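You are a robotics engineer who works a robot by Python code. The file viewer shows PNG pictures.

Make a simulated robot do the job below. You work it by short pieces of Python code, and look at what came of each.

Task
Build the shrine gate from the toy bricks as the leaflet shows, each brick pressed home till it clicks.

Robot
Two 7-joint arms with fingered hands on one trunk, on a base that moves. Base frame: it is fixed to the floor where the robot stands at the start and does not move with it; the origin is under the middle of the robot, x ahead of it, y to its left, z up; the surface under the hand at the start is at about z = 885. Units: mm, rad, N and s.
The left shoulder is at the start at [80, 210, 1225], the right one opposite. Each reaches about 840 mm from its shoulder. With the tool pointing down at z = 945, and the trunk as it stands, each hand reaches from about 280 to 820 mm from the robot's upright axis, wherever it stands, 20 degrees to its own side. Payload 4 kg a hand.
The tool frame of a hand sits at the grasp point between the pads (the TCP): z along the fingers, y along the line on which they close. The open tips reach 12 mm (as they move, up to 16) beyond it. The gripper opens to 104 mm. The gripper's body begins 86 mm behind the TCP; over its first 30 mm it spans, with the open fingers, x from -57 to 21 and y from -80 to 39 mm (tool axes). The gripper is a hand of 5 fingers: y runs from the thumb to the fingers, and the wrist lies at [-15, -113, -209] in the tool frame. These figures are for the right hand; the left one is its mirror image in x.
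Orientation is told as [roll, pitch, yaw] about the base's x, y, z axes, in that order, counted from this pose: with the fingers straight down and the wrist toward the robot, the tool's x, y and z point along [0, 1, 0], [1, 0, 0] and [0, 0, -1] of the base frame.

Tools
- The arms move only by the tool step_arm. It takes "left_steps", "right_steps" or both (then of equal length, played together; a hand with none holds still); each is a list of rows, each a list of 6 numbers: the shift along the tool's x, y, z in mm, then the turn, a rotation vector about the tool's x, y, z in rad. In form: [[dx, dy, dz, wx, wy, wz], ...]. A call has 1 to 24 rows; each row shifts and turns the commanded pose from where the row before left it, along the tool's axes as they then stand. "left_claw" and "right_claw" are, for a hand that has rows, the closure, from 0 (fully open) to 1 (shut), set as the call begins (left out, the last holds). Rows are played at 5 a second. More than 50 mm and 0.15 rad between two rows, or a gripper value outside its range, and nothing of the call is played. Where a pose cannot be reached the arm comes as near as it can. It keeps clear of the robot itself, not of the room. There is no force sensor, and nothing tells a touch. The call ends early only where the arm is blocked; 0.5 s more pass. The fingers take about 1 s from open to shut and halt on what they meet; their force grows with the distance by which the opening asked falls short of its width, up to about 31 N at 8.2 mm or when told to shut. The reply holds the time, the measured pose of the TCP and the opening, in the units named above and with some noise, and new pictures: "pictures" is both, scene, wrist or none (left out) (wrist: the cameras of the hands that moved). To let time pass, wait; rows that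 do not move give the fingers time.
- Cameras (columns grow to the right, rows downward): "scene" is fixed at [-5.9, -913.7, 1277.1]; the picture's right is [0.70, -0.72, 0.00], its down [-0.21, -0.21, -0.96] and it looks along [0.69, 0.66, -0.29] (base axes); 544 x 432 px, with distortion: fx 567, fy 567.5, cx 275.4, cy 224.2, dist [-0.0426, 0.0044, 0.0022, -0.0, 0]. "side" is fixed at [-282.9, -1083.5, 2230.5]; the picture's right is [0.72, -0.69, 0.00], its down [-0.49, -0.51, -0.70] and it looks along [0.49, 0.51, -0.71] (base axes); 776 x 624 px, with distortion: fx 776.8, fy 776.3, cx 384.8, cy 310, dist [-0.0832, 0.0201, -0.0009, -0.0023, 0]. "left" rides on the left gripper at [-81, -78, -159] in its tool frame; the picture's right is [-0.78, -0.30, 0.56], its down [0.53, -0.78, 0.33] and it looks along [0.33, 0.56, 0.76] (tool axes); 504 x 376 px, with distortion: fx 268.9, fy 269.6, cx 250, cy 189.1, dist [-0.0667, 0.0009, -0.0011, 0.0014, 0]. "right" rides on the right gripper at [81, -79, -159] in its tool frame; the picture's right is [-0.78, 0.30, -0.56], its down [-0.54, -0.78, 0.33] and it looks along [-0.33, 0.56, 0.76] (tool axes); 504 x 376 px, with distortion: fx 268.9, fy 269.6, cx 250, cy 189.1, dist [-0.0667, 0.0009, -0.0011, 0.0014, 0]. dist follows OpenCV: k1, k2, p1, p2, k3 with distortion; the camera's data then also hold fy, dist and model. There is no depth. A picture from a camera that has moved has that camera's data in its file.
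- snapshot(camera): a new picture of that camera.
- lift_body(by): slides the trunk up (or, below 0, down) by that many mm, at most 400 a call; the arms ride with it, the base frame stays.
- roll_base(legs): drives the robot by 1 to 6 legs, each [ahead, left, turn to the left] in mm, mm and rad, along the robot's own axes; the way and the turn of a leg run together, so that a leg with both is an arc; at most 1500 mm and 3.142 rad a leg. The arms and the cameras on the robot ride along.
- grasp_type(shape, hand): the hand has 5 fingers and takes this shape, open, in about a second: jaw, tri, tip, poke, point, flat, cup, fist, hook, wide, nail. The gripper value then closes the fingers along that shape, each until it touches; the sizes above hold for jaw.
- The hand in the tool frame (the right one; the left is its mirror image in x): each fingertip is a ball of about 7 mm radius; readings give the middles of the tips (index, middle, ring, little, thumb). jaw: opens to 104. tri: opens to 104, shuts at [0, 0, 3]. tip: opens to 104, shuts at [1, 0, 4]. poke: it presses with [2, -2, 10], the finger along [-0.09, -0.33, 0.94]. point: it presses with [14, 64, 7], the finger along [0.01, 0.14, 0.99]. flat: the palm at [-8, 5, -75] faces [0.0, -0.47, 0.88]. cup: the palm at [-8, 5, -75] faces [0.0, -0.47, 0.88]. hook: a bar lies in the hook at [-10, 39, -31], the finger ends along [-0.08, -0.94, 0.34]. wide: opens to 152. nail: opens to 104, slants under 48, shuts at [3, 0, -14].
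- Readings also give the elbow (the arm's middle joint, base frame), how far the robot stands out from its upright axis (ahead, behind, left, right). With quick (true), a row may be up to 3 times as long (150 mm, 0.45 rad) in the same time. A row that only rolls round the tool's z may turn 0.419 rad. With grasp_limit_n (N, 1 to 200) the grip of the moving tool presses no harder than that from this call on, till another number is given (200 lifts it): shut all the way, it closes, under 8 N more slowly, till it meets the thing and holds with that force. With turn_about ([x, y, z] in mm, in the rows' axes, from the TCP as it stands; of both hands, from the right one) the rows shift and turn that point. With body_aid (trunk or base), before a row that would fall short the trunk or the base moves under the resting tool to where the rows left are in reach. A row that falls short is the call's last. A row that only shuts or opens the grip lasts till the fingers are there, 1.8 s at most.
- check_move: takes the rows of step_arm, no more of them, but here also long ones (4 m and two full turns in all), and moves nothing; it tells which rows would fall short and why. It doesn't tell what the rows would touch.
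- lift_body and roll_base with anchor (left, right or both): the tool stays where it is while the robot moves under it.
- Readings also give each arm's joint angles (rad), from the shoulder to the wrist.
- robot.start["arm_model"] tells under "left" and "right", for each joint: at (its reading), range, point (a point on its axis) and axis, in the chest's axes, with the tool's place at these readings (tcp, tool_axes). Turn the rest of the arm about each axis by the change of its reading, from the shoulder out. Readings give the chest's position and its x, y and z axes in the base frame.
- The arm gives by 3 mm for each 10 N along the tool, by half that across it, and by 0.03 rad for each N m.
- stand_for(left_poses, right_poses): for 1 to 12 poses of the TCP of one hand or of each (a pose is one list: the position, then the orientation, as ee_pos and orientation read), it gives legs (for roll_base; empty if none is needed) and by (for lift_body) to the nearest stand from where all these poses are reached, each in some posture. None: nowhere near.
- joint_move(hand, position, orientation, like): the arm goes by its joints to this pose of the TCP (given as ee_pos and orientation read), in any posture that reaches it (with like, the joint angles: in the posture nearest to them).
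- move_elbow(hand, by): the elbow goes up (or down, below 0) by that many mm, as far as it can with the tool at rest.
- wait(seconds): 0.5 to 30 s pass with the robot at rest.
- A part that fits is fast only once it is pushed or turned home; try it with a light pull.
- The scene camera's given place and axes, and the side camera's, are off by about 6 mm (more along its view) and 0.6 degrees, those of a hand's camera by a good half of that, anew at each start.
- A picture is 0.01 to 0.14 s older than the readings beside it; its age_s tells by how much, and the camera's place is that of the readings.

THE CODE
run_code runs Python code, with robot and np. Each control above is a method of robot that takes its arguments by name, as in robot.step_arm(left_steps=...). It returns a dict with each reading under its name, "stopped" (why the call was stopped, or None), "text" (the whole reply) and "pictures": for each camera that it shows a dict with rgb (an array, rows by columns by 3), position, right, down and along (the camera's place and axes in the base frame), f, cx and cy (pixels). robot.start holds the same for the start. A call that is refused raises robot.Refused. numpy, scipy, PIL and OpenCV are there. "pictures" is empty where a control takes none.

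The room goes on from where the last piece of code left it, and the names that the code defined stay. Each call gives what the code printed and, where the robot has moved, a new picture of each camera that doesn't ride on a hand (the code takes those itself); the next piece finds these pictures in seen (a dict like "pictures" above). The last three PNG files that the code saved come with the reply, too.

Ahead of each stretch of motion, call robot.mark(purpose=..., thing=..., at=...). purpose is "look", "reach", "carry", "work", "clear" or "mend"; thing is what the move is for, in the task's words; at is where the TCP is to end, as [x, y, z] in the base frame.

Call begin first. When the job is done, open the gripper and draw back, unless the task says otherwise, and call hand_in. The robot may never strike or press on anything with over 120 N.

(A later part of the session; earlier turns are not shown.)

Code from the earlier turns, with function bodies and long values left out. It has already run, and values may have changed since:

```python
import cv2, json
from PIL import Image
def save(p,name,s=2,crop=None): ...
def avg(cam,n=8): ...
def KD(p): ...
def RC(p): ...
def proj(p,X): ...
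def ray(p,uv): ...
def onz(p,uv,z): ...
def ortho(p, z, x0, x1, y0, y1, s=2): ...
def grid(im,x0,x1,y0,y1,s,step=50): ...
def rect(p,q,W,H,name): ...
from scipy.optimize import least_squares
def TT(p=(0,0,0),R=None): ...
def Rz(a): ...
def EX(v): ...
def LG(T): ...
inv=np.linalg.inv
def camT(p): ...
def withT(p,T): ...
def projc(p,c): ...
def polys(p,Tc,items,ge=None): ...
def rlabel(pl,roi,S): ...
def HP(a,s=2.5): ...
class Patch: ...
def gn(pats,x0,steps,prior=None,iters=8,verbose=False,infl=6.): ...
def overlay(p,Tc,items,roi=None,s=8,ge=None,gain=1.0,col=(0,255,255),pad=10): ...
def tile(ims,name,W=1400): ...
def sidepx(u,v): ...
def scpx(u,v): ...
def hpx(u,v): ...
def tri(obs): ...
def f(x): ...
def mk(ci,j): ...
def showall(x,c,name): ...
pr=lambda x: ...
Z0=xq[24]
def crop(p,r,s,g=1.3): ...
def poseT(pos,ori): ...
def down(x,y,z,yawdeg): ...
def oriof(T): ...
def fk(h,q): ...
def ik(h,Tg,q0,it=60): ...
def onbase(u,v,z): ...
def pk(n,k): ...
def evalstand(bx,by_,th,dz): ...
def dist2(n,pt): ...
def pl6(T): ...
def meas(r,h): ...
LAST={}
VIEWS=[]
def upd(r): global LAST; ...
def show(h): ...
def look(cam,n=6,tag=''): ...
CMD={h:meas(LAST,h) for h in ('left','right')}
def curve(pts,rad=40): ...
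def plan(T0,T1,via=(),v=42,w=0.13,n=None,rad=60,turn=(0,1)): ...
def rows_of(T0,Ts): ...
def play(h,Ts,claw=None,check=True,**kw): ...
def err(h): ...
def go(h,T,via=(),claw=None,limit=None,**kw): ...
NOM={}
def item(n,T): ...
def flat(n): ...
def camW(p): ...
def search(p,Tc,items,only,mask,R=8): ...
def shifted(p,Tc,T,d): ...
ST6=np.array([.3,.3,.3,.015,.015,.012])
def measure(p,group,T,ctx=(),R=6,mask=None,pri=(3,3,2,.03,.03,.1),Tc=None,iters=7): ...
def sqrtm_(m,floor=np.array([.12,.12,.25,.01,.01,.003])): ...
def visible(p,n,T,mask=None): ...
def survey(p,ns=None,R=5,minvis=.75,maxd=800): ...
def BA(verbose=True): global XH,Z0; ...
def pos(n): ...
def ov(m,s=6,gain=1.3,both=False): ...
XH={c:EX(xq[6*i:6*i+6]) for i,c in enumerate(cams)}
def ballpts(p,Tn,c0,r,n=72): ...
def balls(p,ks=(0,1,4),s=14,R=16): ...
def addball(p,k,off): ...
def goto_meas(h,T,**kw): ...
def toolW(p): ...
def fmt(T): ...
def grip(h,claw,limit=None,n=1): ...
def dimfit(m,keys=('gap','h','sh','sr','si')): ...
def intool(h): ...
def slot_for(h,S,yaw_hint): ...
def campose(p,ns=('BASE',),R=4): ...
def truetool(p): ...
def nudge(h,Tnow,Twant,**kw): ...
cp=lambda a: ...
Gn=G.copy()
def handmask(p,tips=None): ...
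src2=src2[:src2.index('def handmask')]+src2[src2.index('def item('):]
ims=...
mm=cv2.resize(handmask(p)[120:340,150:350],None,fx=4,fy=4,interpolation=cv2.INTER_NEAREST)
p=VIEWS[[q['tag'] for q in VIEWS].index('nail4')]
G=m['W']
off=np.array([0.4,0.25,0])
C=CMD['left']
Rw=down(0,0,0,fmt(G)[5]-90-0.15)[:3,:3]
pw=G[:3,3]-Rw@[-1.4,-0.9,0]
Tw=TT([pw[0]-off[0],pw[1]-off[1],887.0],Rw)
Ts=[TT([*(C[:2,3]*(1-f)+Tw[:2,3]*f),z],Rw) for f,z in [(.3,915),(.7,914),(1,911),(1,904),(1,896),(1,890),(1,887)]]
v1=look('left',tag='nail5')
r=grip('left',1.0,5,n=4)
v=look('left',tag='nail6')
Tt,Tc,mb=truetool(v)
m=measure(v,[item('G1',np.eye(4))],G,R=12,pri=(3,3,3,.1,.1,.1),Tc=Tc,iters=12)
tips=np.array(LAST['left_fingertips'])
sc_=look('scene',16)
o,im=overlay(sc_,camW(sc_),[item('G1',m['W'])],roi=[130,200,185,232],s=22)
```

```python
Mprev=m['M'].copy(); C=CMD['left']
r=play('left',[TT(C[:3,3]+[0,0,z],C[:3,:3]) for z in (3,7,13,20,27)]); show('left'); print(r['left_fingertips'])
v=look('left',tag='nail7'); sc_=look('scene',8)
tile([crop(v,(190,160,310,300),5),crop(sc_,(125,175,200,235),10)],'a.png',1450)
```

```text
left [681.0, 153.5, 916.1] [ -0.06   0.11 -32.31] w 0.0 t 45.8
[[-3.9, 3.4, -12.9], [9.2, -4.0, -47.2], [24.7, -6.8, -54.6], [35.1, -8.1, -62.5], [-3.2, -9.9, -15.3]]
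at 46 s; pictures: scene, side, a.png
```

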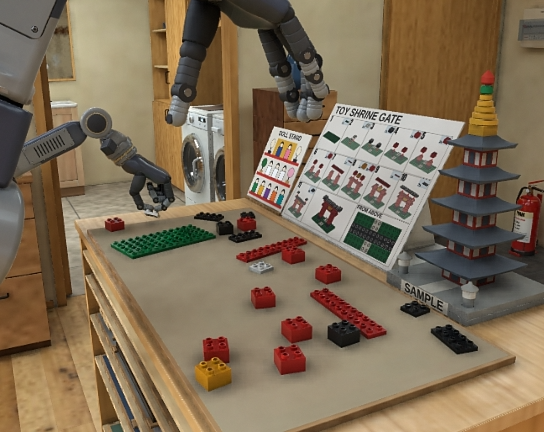

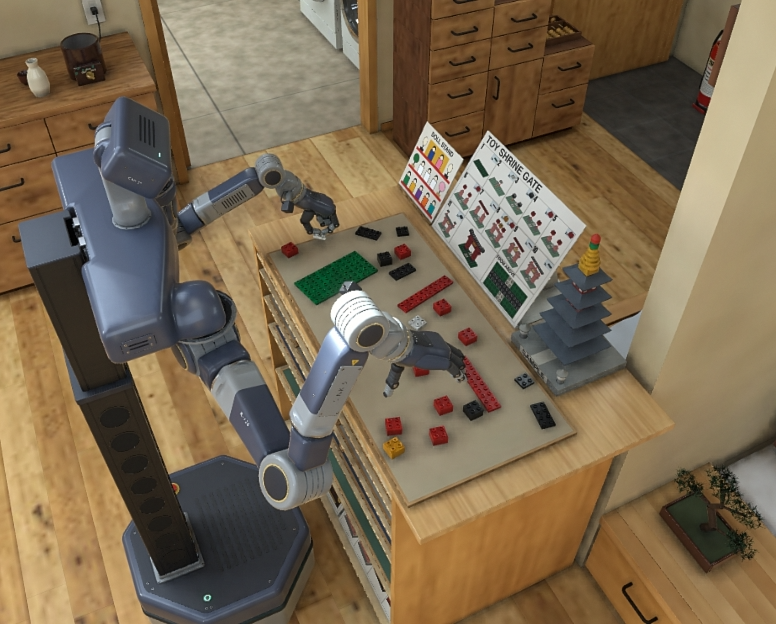

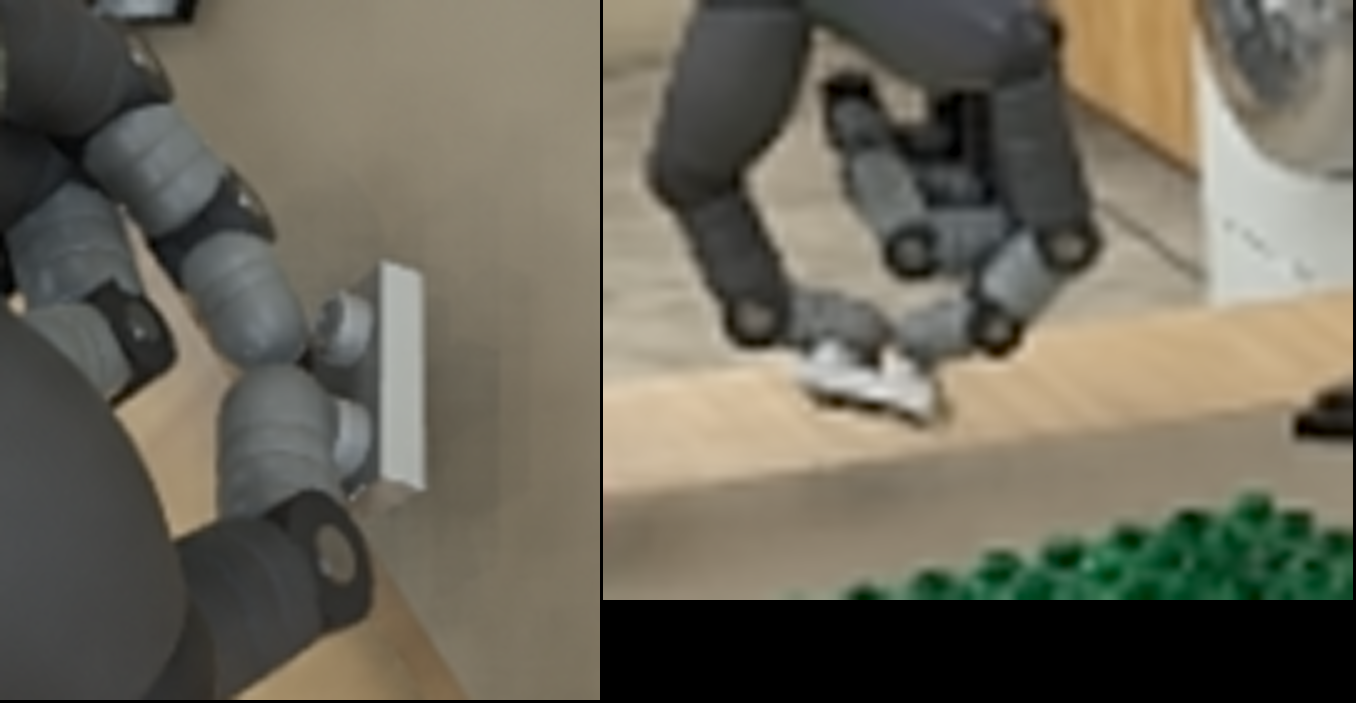

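```python
v2=look('left',tag='nail8'); sc_=look('scene',12); sd_=look('side',12)
tile([crop(v2,(200,180,310,290),6),crop(sc_,(130,185,185,235),12),crop(sd_,(295,210,350,255),12)],'a.png',1450)
```

```text
at 46 s; pictures: a.png
```

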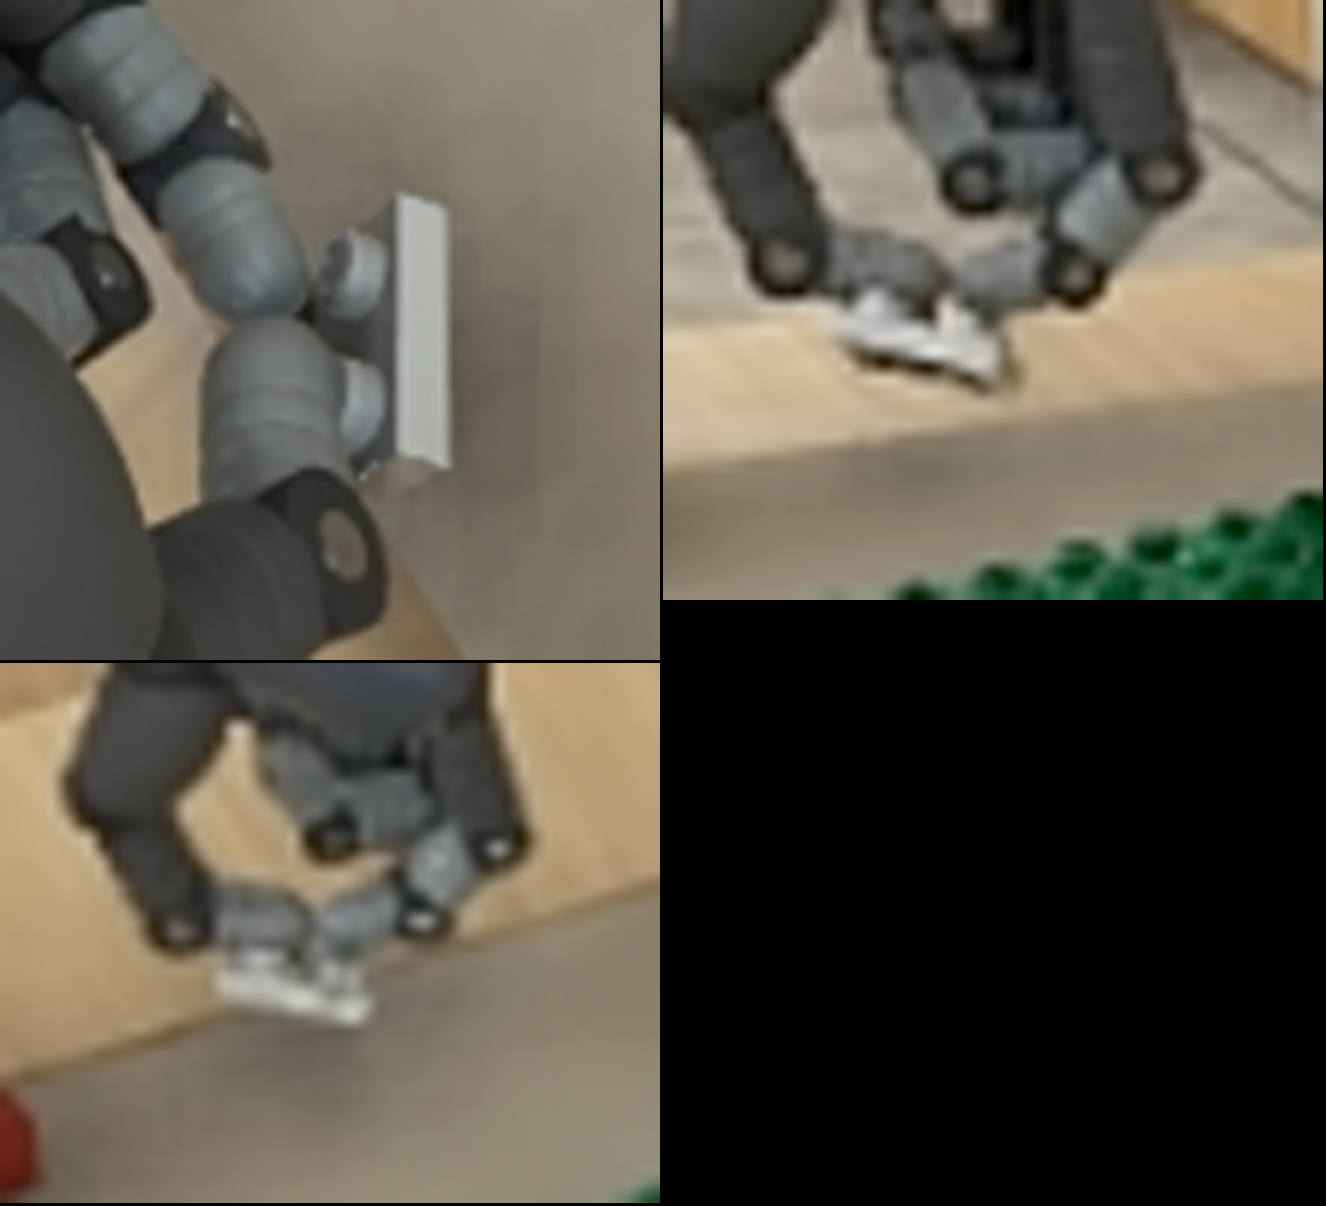

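```python
Tt,Tc,mb=truetool(v2); print(fmt(Tt))
cp=lambda a:np.array([[200+(u+.5)/6-.5,180+(w+.5)/6-.5] for u,w in a])
uv=cp([(398,193),(396,456),(446,205),(451,467),(336,268),(365,480)])
X=np.array([[-15.8,-15.8,6],[-15.8,15.8,6],[-15.8,-15.8,0],[-15.8,15.8,0],[-8,-8,10.4]])
G0=TT([678,154,908],Rz(np.radians(58)))
def f(x):
    T=inv(Tc)@G0@EX(x); return (projc(v2,X@T[:3,:3].T+T[:3,3])-uv[:5]).ravel()
best=min((least_squares(f,np.r_[0,0,0,a,b,0]) for a in (-.4,.4) for b in (-.5,.5)),key=lambda s:s.cost); Gh=G0@EX(best.x); print(best.cost,fmt(Gh))
m=measure(v2,[item('G1',np.eye(4))],Gh,R=0,pri=(3,3,3,.2,.2,.2),Tc=Tc,iters=12); Gh=m['W']; print(fmt(Gh),m['rms'],m['sd'].round(3),'tool',fmt(inv(Tt)@Gh))
tips=np.array(LAST['left_fingertips']); print((np.c_[tips,np.ones(5)]@(inv(Gh)@Tt).T)[[0,4],:3].round(1))
print('nail point',(inv(Gh)@Tt@[-3.5,-3,-6.5,1]).round(1))
cs=np.array([[a,b,0,1] for a in(-16,16) for b in(-16,16)])@Gh.T; print(cs.round(1))
o,_=overlay(sc_,camW(sc_),[item('G1',Gh)],roi=[135,195,175,225],s=16); o2,_=overlay(sd_,camW(sd_),[item('G1',Gh)],roi=[300,220,340,250],s=16)
tile([ov(m,9,both=True),o,o2],'a.png')
```

```text
[ 681.59  152.62  915.04 -179.77    0.21   57.83]
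0.42697063198936436 [670.99 151.11 910.37  11.4   31.02  46.03]
[672.09 151.06 907.95  11.27  33.19  46.22] 0.22839485671511334 [0.288 0.188 0.152 0.004 0.013 0.008] tool [  -6.35   -7.18    7.14 -168.95  -32.94   11.73]
[[ -7.1  -6.   20.8]
 [-10.1   7.1  19.2]]
nail point [-4.4 -0.9 13.9  1. ]
[[673.  129.3 914.1   1. ]
 [652.7 153.5 919.3   1. ]
 [691.5 148.6 896.6   1. ]
 [671.2 172.8 901.8   1. ]]
at 46 s; pictures: a.png
```

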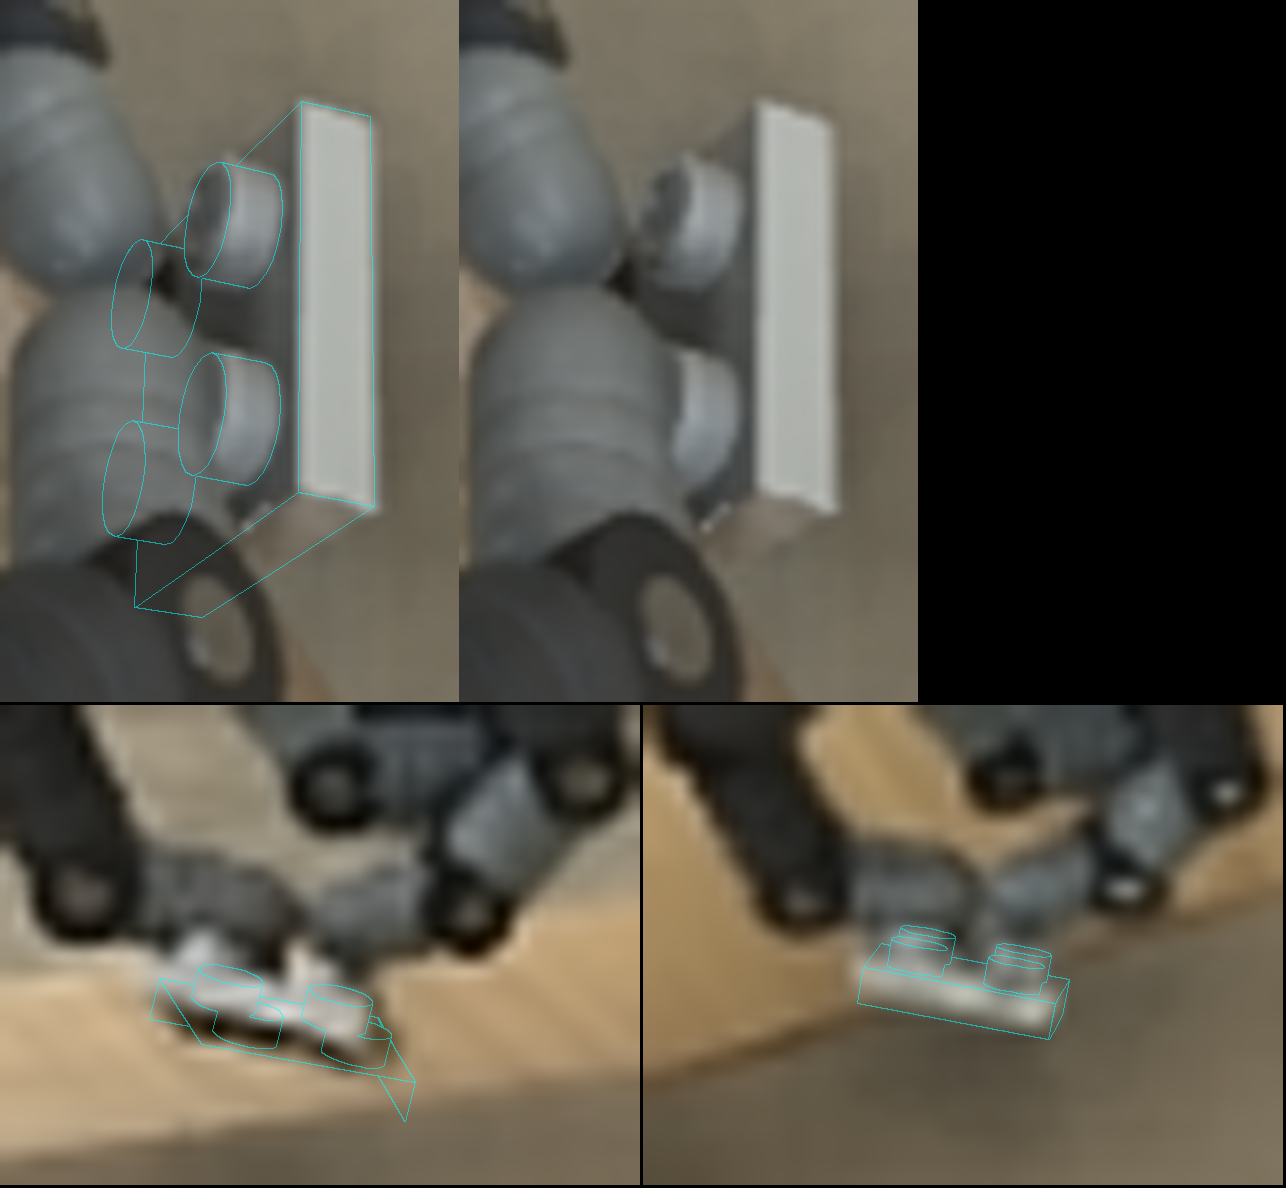

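```python
print([(p['i'],p['cam'],p['tag'],p['read']['time'] if 'read' in p else 0) for p in VIEWS])
def fitmulti(views,group,T,masks=None,pri=(3,3,3,.2,.2,.2),Tcs=None,ctx=(),iters=10):
    mk=lambda T:[(a,b,c,T@L) for a,b,c,L in group]+list(ctx); pats=[]
    for k,p in enumerate(views):
        Tc=Tcs[k] if Tcs and Tcs[k] is not None else camW(p); mask=masks[k] if masks and masks[k] is not None else handmask(p)
        pats.append((Patch(p,Tc,mk(T),range(len(group)),mask),(lambda Tc:lambda x:(Tc,mk(T@EX(x)),None))(Tc),None))
    L=max(g[0] for g in group)
    x,C,H=gn(pats,np.zeros(6),ST6*np.array([1.3,1.3,1.3,1.3,2.6/L,2.6/L]),lambda x:x/np.array(pri),iters=iters)
    return T@EX(x),np.sqrt(np.diag(C)),[round(float(P.rms),2) for P,_,_ in pats]
i6=[p['i'] for p in VIEWS if p['tag']=='nail6'][0]; i4=[p['i'] for p in VIEWS if p['tag']=='nail4'][0]
ims=[]
for i,T0 in [(i4,TT([680.5,151.8,Z0],Rz(np.radians(57.6)))),(i6,TT([674.2,154.5,893],Rz(np.radians(58.4))))]:
    p=VIEWS[i]; s=VIEWS[i+1]; Tt_,Tc_,_=truetool(p)
    for z in (894.7,892.7):
        T1=T0.copy(); T1[2,3]=z
        mm=measure(p,[item('G1',np.eye(4))],T1,R=4,pri=(3,3,.02,.002,.002,.1),Tc=Tc_); print(p['tag'],fmt(mm['W']),round(mm['rms'],3))
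        o,im=overlay(s,camW(s),[item('G1',mm['W'])],roi=[144,210,170,228],s=17,gain=1.5); ims.append(o)
    ims.append(im)
tile(ims,'a.png',1400)
```

```text
[(0, 'left', 'start', 0.0), (1, 'right', 'start', 0.0), (2, 'left', 'stand', 2.8), (3, 'right', 'stand', 2.8), (4, 'left', 'hoverG1', 6.3), (5, 'scene', 'start', 0), (6, 'side', 'start', 0), (7, 'left', 'atG1', 7.6), (8, 'left', 'gripG1', 8.3), (9, 'left', 'overG1', 10.6), (10, 'side', '', 10.6), (11, 'scene', '', 10.6), (12, 'left', 're1', 12.6), (13, 'left', 're2', 15.1), (14, 'left', 're3', 16.4), (15, 'scene', '', 16.4), (16, 'side', '', 16.4), (17, 'left', 're4', 16.4), (18, 'left', 're5', 30.7), (19, 'left', 're6', 32.4), (20, 'left', 're7', 33.7), (21, 'left', 'nail1', 36.8), (22, 'scene', '', 36.8), (23, 'side', '', 36.8), (24, 'left', 'nail2', 38.2), (25, 'left', 'nail3', 38.9), (26, 'left', 'nail4', 40.2), (27, 'scene', '', 40.2), (28, 'left', 'nail5', 42.4), (29, 'left', 'nail6', 44.3), (30, 'scene', '', 44.3), (31, 'side', '', 44.3), (32, 'left', 'nail7', 45.8), (33, 'scene', '', 45.8), (34, 'left', 'nail8', 45.8), (35, 'scene', '', 45.8), (36, 'side', '', 45.8)]
nail4 [680.48 151.8  894.7   -0.06  -0.04  57.71] 0.45
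nail4 [681.7  152.06 892.7   -0.08  -0.06  57.53] 0.464
nail6 [672.67 154.3  894.7   -0.01   0.01  58.59] 0.648
nail6 [674.07 154.64 892.7   -0.02  -0.01  58.53] 0.64
at 46 s; pictures: a.png
```

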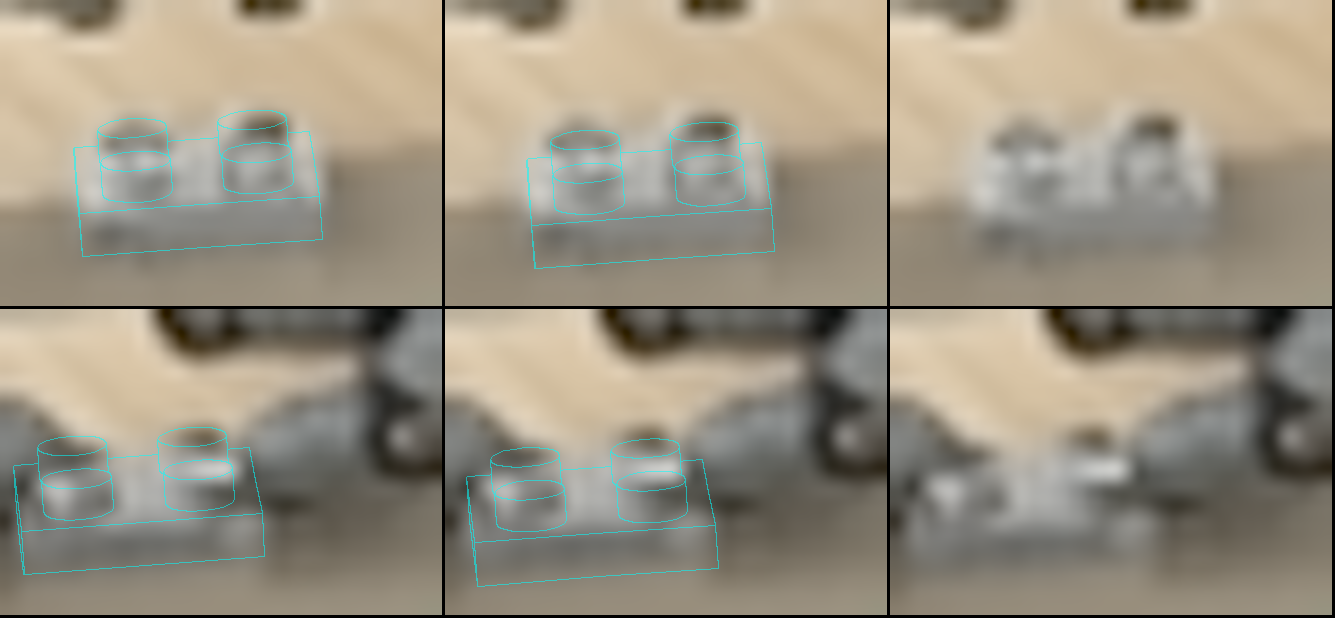

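```python
C=CMD['left']; d=np.array([-4,-22,0.])
Ts=[TT(C[:3,3]+d*f+[0,0,z],C[:3,:3]) for f,z in [(.2,0),(.55,-1),(.9,-3),(1,-7),(1,-12),(1,-16)]]
r=play('left',Ts); show('left'); print(r['left_fingertips'])
v1=look('left',tag='nail9'); s1=look('scene',8)
r=grip('left',1-46/104,200)
v=look('left',tag='nail10'); sc_=look('scene',8)
tile([crop(v1,(190,160,310,300),5),crop(v,(190,160,310,300),5),crop(s1,(130,195,195,235),10),crop(sc_,(130,195,195,235),10)],'a.png',1350)
```

```text
left [678.4, 131.4, 898.3] [ -0.11   0.17 -32.31] w 0.0 t 47.5
[[-4.9, 3.1, -14.3], [9.1, -2.0, -57.1], [24.8, -5.1, -64.0], [36.4, -5.7, -68.1], [-1.8, -7.0, -14.6]]
left [678.4, 131.4, 898.4] [ -0.06   0.11 -32.31] w 46.5 t 48.5
  tips [[-1.4, 30.1, -14.3], [9.4, -2.3, -47.5]] [-0.6, -30.4, -14.9] err [0.79 1.17 0.4  0.01 0.13 0.19]
at 49 s; pictures: scene, side, a.png
```

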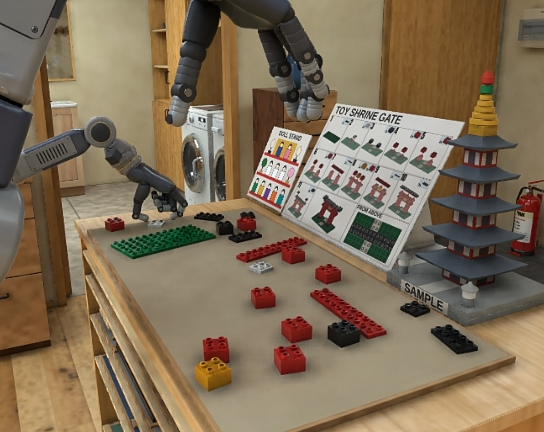

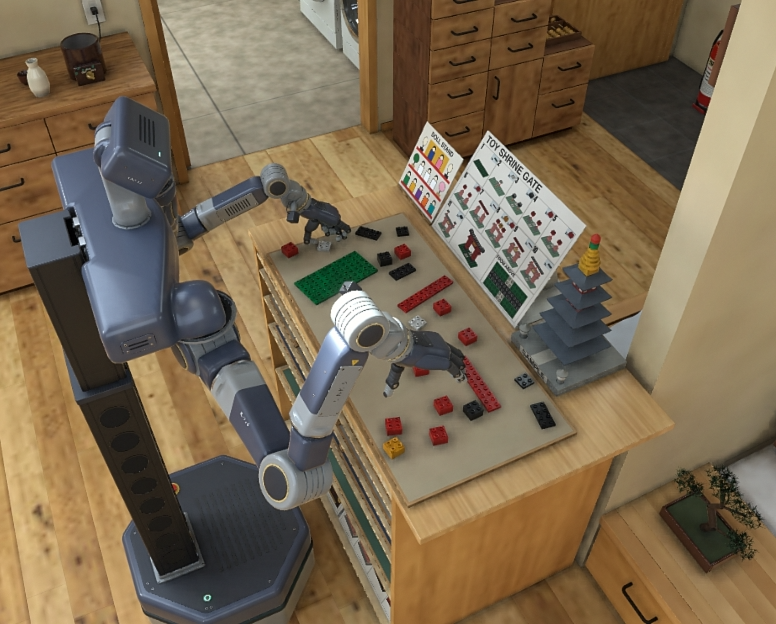

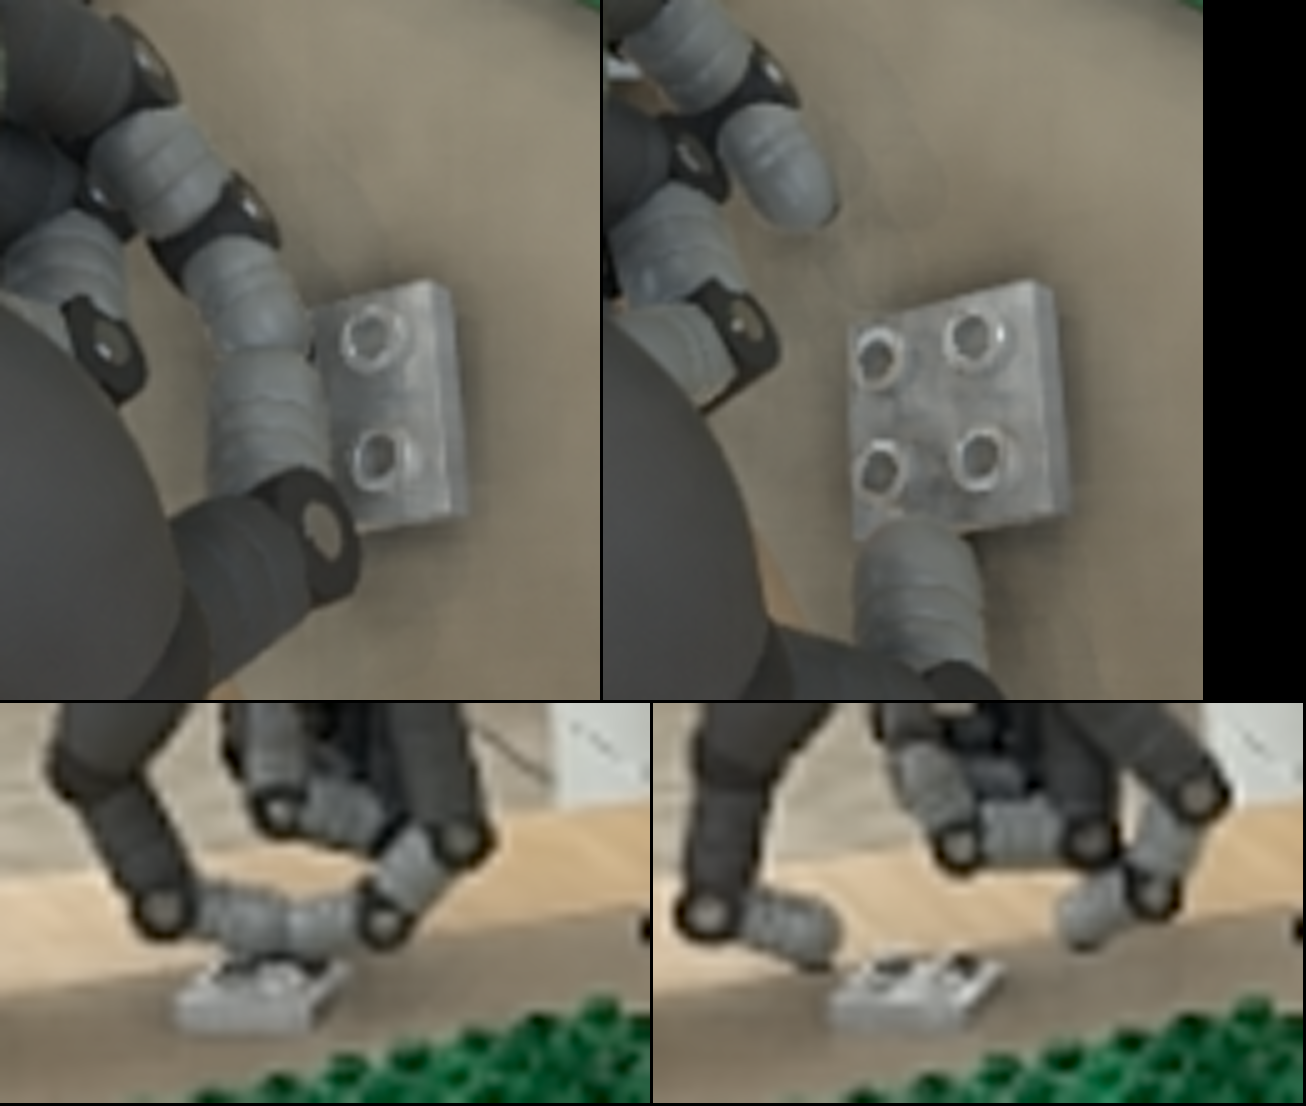

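```python
Tt,Tc,mb=truetool(v); vT=withT(v,Tc)
cp=lambda a:np.array([[190+(u-603+.5)/5-.5,160+(w+.5)/5-.5] for u,w in a])
c=onz(vT,cp([(876,358),(972,335),(978,459),(878,472)]),Z0+10.4); d=(c[0]-c[1]+c[3]-c[2]); G=TT([*c.mean(0)[:2],Z0],Rz(np.arctan2(d[1],d[0])))
m=measure(v,[item('G1',np.eye(4))],G,R=0,pri=(3,3,.05,.002,.002,.2),Tc=Tc); G=m['W']; print(fmt(G),m['rms'],fmt(Tt))
C=CMD['left']; off=Tt[:3,3]-C[:3,3]; Rw=down(0,0,0,fmt(G)[5]-90-0.25)[:3,:3]
pw=G[:3,3]-Rw@[-1.6,-0.6,0]
Tw=TT([pw[0]-off[0],pw[1]-off[1],887.5],Rw); print(fmt(Tw),fmt(C))
Ts=plan(C,TT([*Tw[:2,3],901],Rw),via=[C[:3,3]+[0,0,4]],n=3,rad=3)+[TT([*Tw[:2,3],z],Rw) for z in (894,889.5,887.5)]
r=play('left',Ts,claw=1-42/104); show('left'); print(r['left_fingertips'])
v1=look('left',tag='nail11'); Tt,Tc,mb=truetool(v1); print('true',fmt(Tt),'cmd',fmt(CMD['left']))
m=measure(v1,[item('G1',np.eye(4))],G,R=0,pri=(3,3,.05,.002,.002,.1),Tc=Tc); print('tool',fmt(inv(Tt)@m['W']))
r=grip('left',1-28.5/104,3,n=3)
v=look('left',tag='nail12'); Tt,Tc,mb=truetool(v); print('true',fmt(Tt),'cmd',fmt(CMD['left'])); sc_=look('scene',12)
m=measure(v,[item('G1',np.eye(4))],G,R=5,pri=(3,3,.5,.05,.05,.1),Tc=Tc); print(fmt(m['W']),m['rms'],'tool',fmt(inv(Tt)@m['W']))
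tile([crop(v1,(190,160,310,300),5),crop(v,(190,160,310,300),5),ov(m,7),crop(sc_,(130,195,195,235),12)],'a.png',1450)
```

```text
[667.59 129.99 894.7   -0.    -0.03  39.21] 0.5056554622768134 [ 678.06  130.45  898.63 -179.76    0.2    57.82]
[668.76 130.31 887.5  180.     0.    38.96] [677.61 130.23 898.   180.     0.    57.5 ]
left [669.9, 130.6, 889.2] [  0.11  -0.29 -50.94] w 42.3 t 50.2
[[-1.5, 28.5, -13.9], [9.4, -2.3, -47.5], [25.6, -7.3, -55.2], [36.3, -8.4, -61.2], [-0.5, -29.5, -15.0]]
true [668.98 130.51 888.87 179.99  -0.    39.27] cmd [668.76 130.31 887.5  180.     0.    38.96]
tool [ -1.27  -0.52  -5.83 179.97   0.08   0.46]
left [669.4, 130.7, 889.3] [  0.11  -0.29 -50.94] w 26.7 t 51.9
  tips [[-1.8, 19.8, -13.9], [8.3, -4.1, -50.3]] [-2.2, -21.9, -14.8] err [ 0.64  0.39  1.8  -0.15 -0.27  0.1 ]
true [ 668.75  130.59  888.77 -179.95    0.01   39.28] cmd [668.76 130.31 887.5  180.     0.    38.96]
[667.34 130.8  894.47   0.28  -0.69  38.22] 0.6183714728702789 tool [  -0.96   -1.07   -5.7  -179.76    0.71    1.06]
at 52 s; pictures: scene, side, a.png
```

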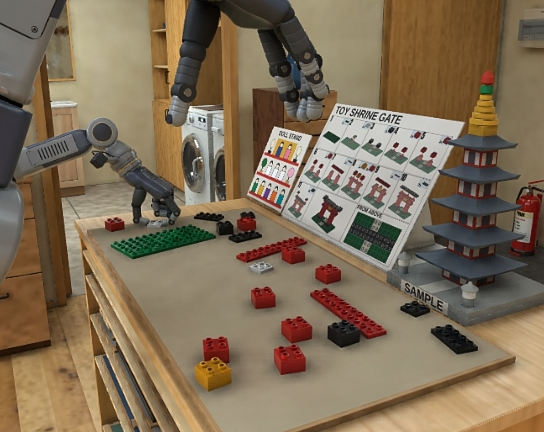

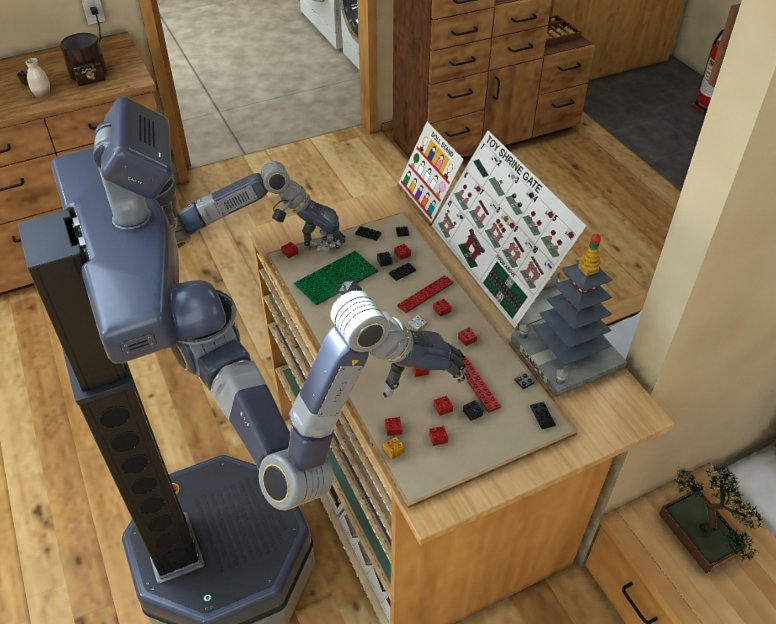

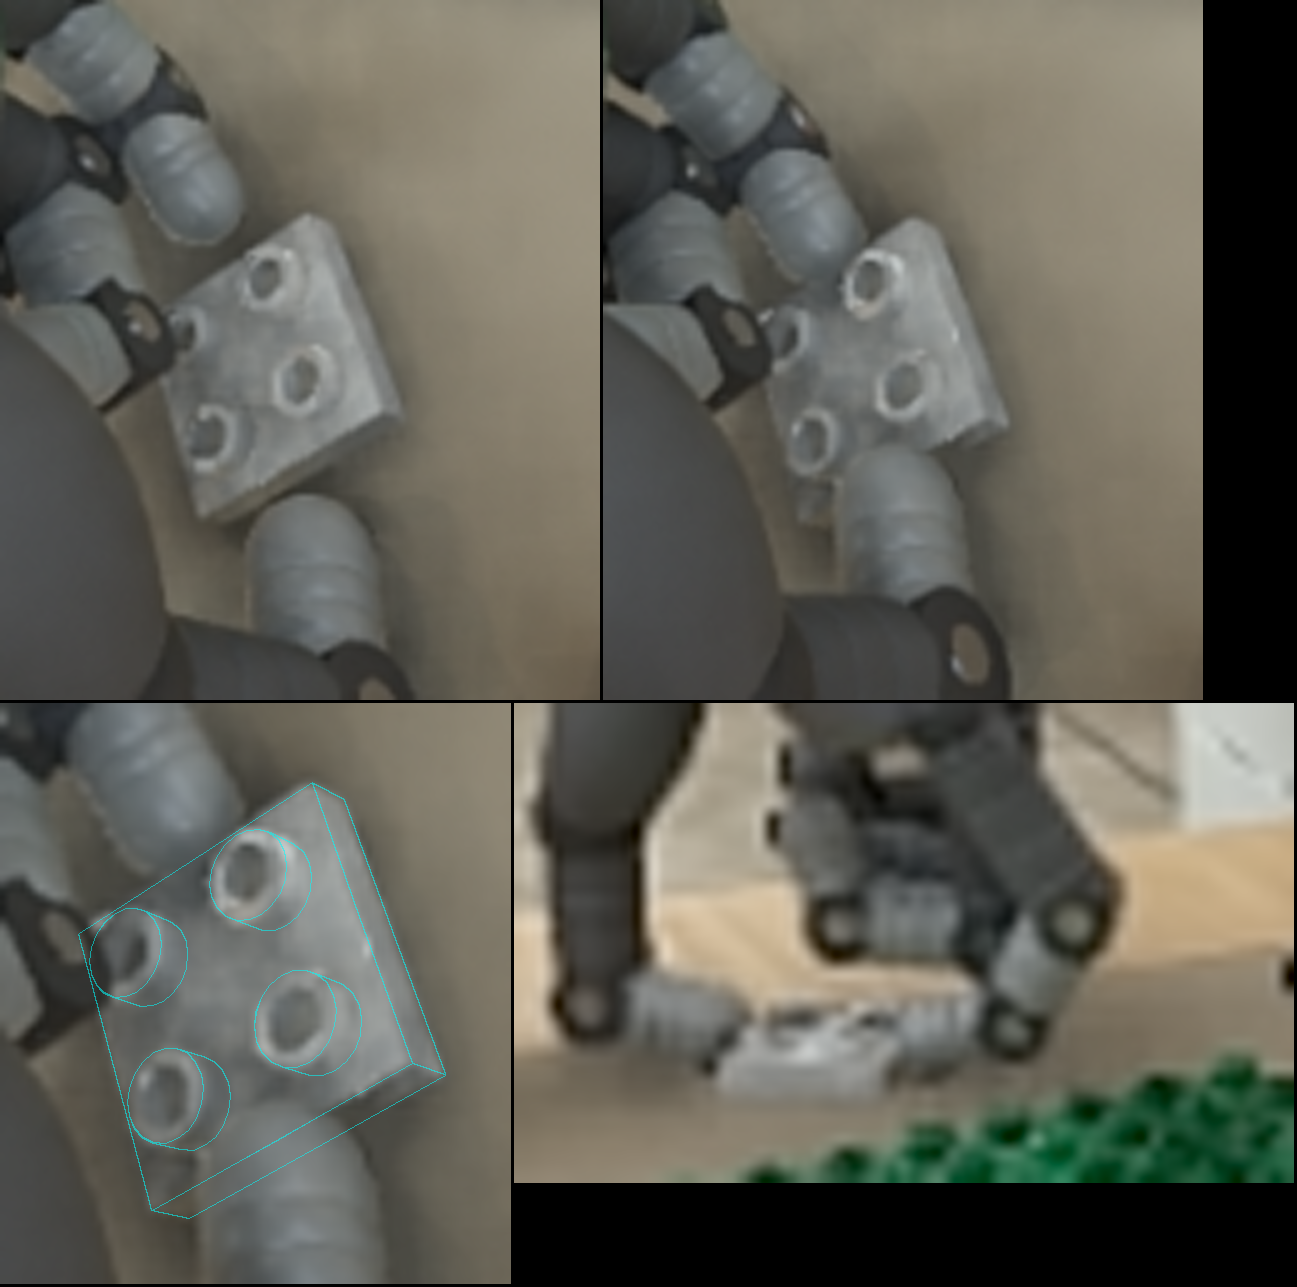

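```python
Mprev=m['M'].copy(); C=CMD['left']
r=play('left',[TT(C[:3,3]+[0,0,z],C[:3,:3]) for z in (4,10,16)]); show('left'); print(r['left_fingertips'])
v=look('left',tag='nail13'); sc_=look('scene',12); Tt,Tc,mb=truetool(v); print('true',fmt(Tt))
m=measure(v,[item('G1',np.eye(4))],Tc@Mprev,R=10,pri=(3,3,3,.15,.15,.1),Tc=Tc); print(fmt(m['W']),m['rms'],'tool',fmt(inv(Tt)@m['W']))
tile([crop(v,(190,160,310,300),5),ov(m,7),crop(sc_,(130,195,195,235),12)],'a.png',1450)
```

```text
left [669.0, 130.3, 904.8] [  0.11  -0.17 -50.94] w 25.8 t 52.8
[[-2.4, 18.9, -14.1], [8.6, -3.8, -49.6], [25.3, -7.2, -57.1], [36.4, -8.1, -63.2], [-2.2, -21.9, -14.8]]
true [ 669.1   130.47  903.93 -179.93   -0.06   39.3 ]
[667.46 131.28 906.99   1.25   0.19  39.34] 0.5508724999376501 tool [  -0.76   -1.67   -3.06 -178.82   -0.26   -0.05]
at 53 s; pictures: scene, side, a.png
```

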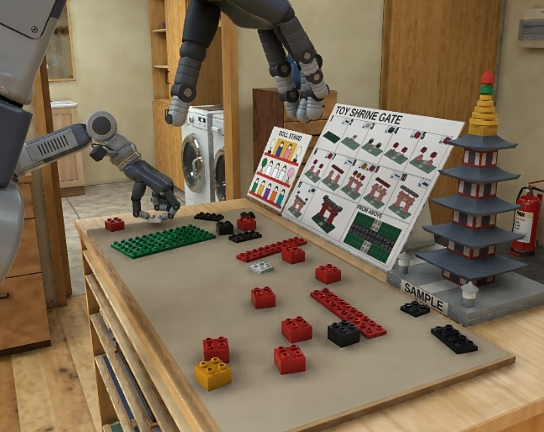

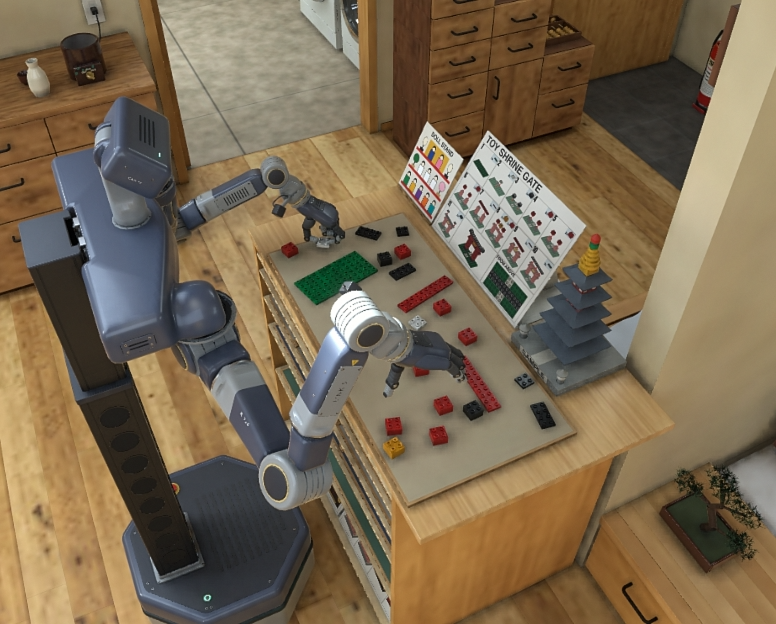

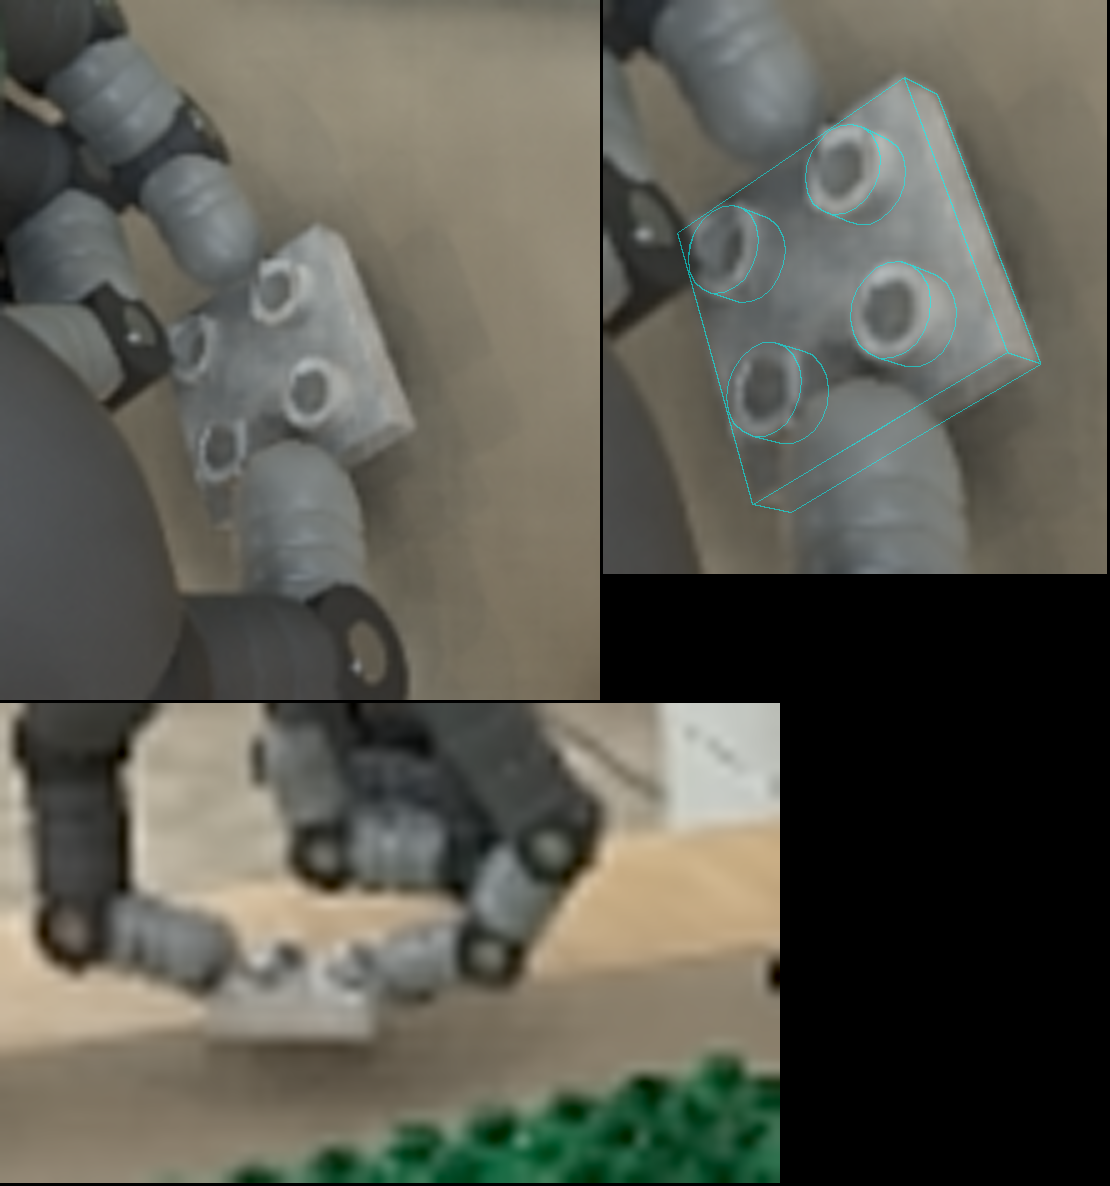

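```python
W1,sd,rm=fitmulti([v,sc_],[item('G1',np.eye(4))],m['W'],Tcs=[Tc,None]); print(fmt(inv(Tt)@W1),sd.round(2),rm)
Mprev=m['M'].copy(); vprev=v
r=upd(robot.wait(seconds=1.0)); show('left'); print(r['left_fingertips'])
v=look('left',tag='nail14'); sc_=look('scene',12); Tt,Tc,mb=truetool(v); print('true',fmt(Tt))
m=measure(v,[item('G1',np.eye(4))],Tc@Mprev,R=10,pri=(3,3,3,.15,.15,.1),Tc=Tc); print(fmt(m['W']),m['rms'],'tool',fmt(inv(Tt)@m['W']))
tile([crop(vprev,(190,160,310,300),5),crop(v,(190,160,310,300),5),crop(sc_,(130,195,195,235),12)],'a.png',1450)
```

```text
[  -0.48   -1.33   -2.5  -178.97   -0.45    0.04] [0.23 0.25 0.34 0.01 0.01 0.01] [0.55, 0.77]
left [669.0, 130.0, 904.4] [  0.11  -0.17 -50.94] w 25.2 t 53.8
[[-2.4, 18.9, -14.1], [8.6, -3.8, -49.6], [25.3, -7.2, -57.1], [36.4, -8.1, -63.2], [-2.2, -21.9, -14.8]]
true [ 669.05  130.2   904.17 -179.95    0.02   39.29]
[667.7  130.83 906.66   0.12   2.17  39.37] 0.5315472439101043 tool [  -0.65   -1.34   -2.49 -179.93   -2.15   -0.08]
at 54 s; pictures: scene, side, a.png
```

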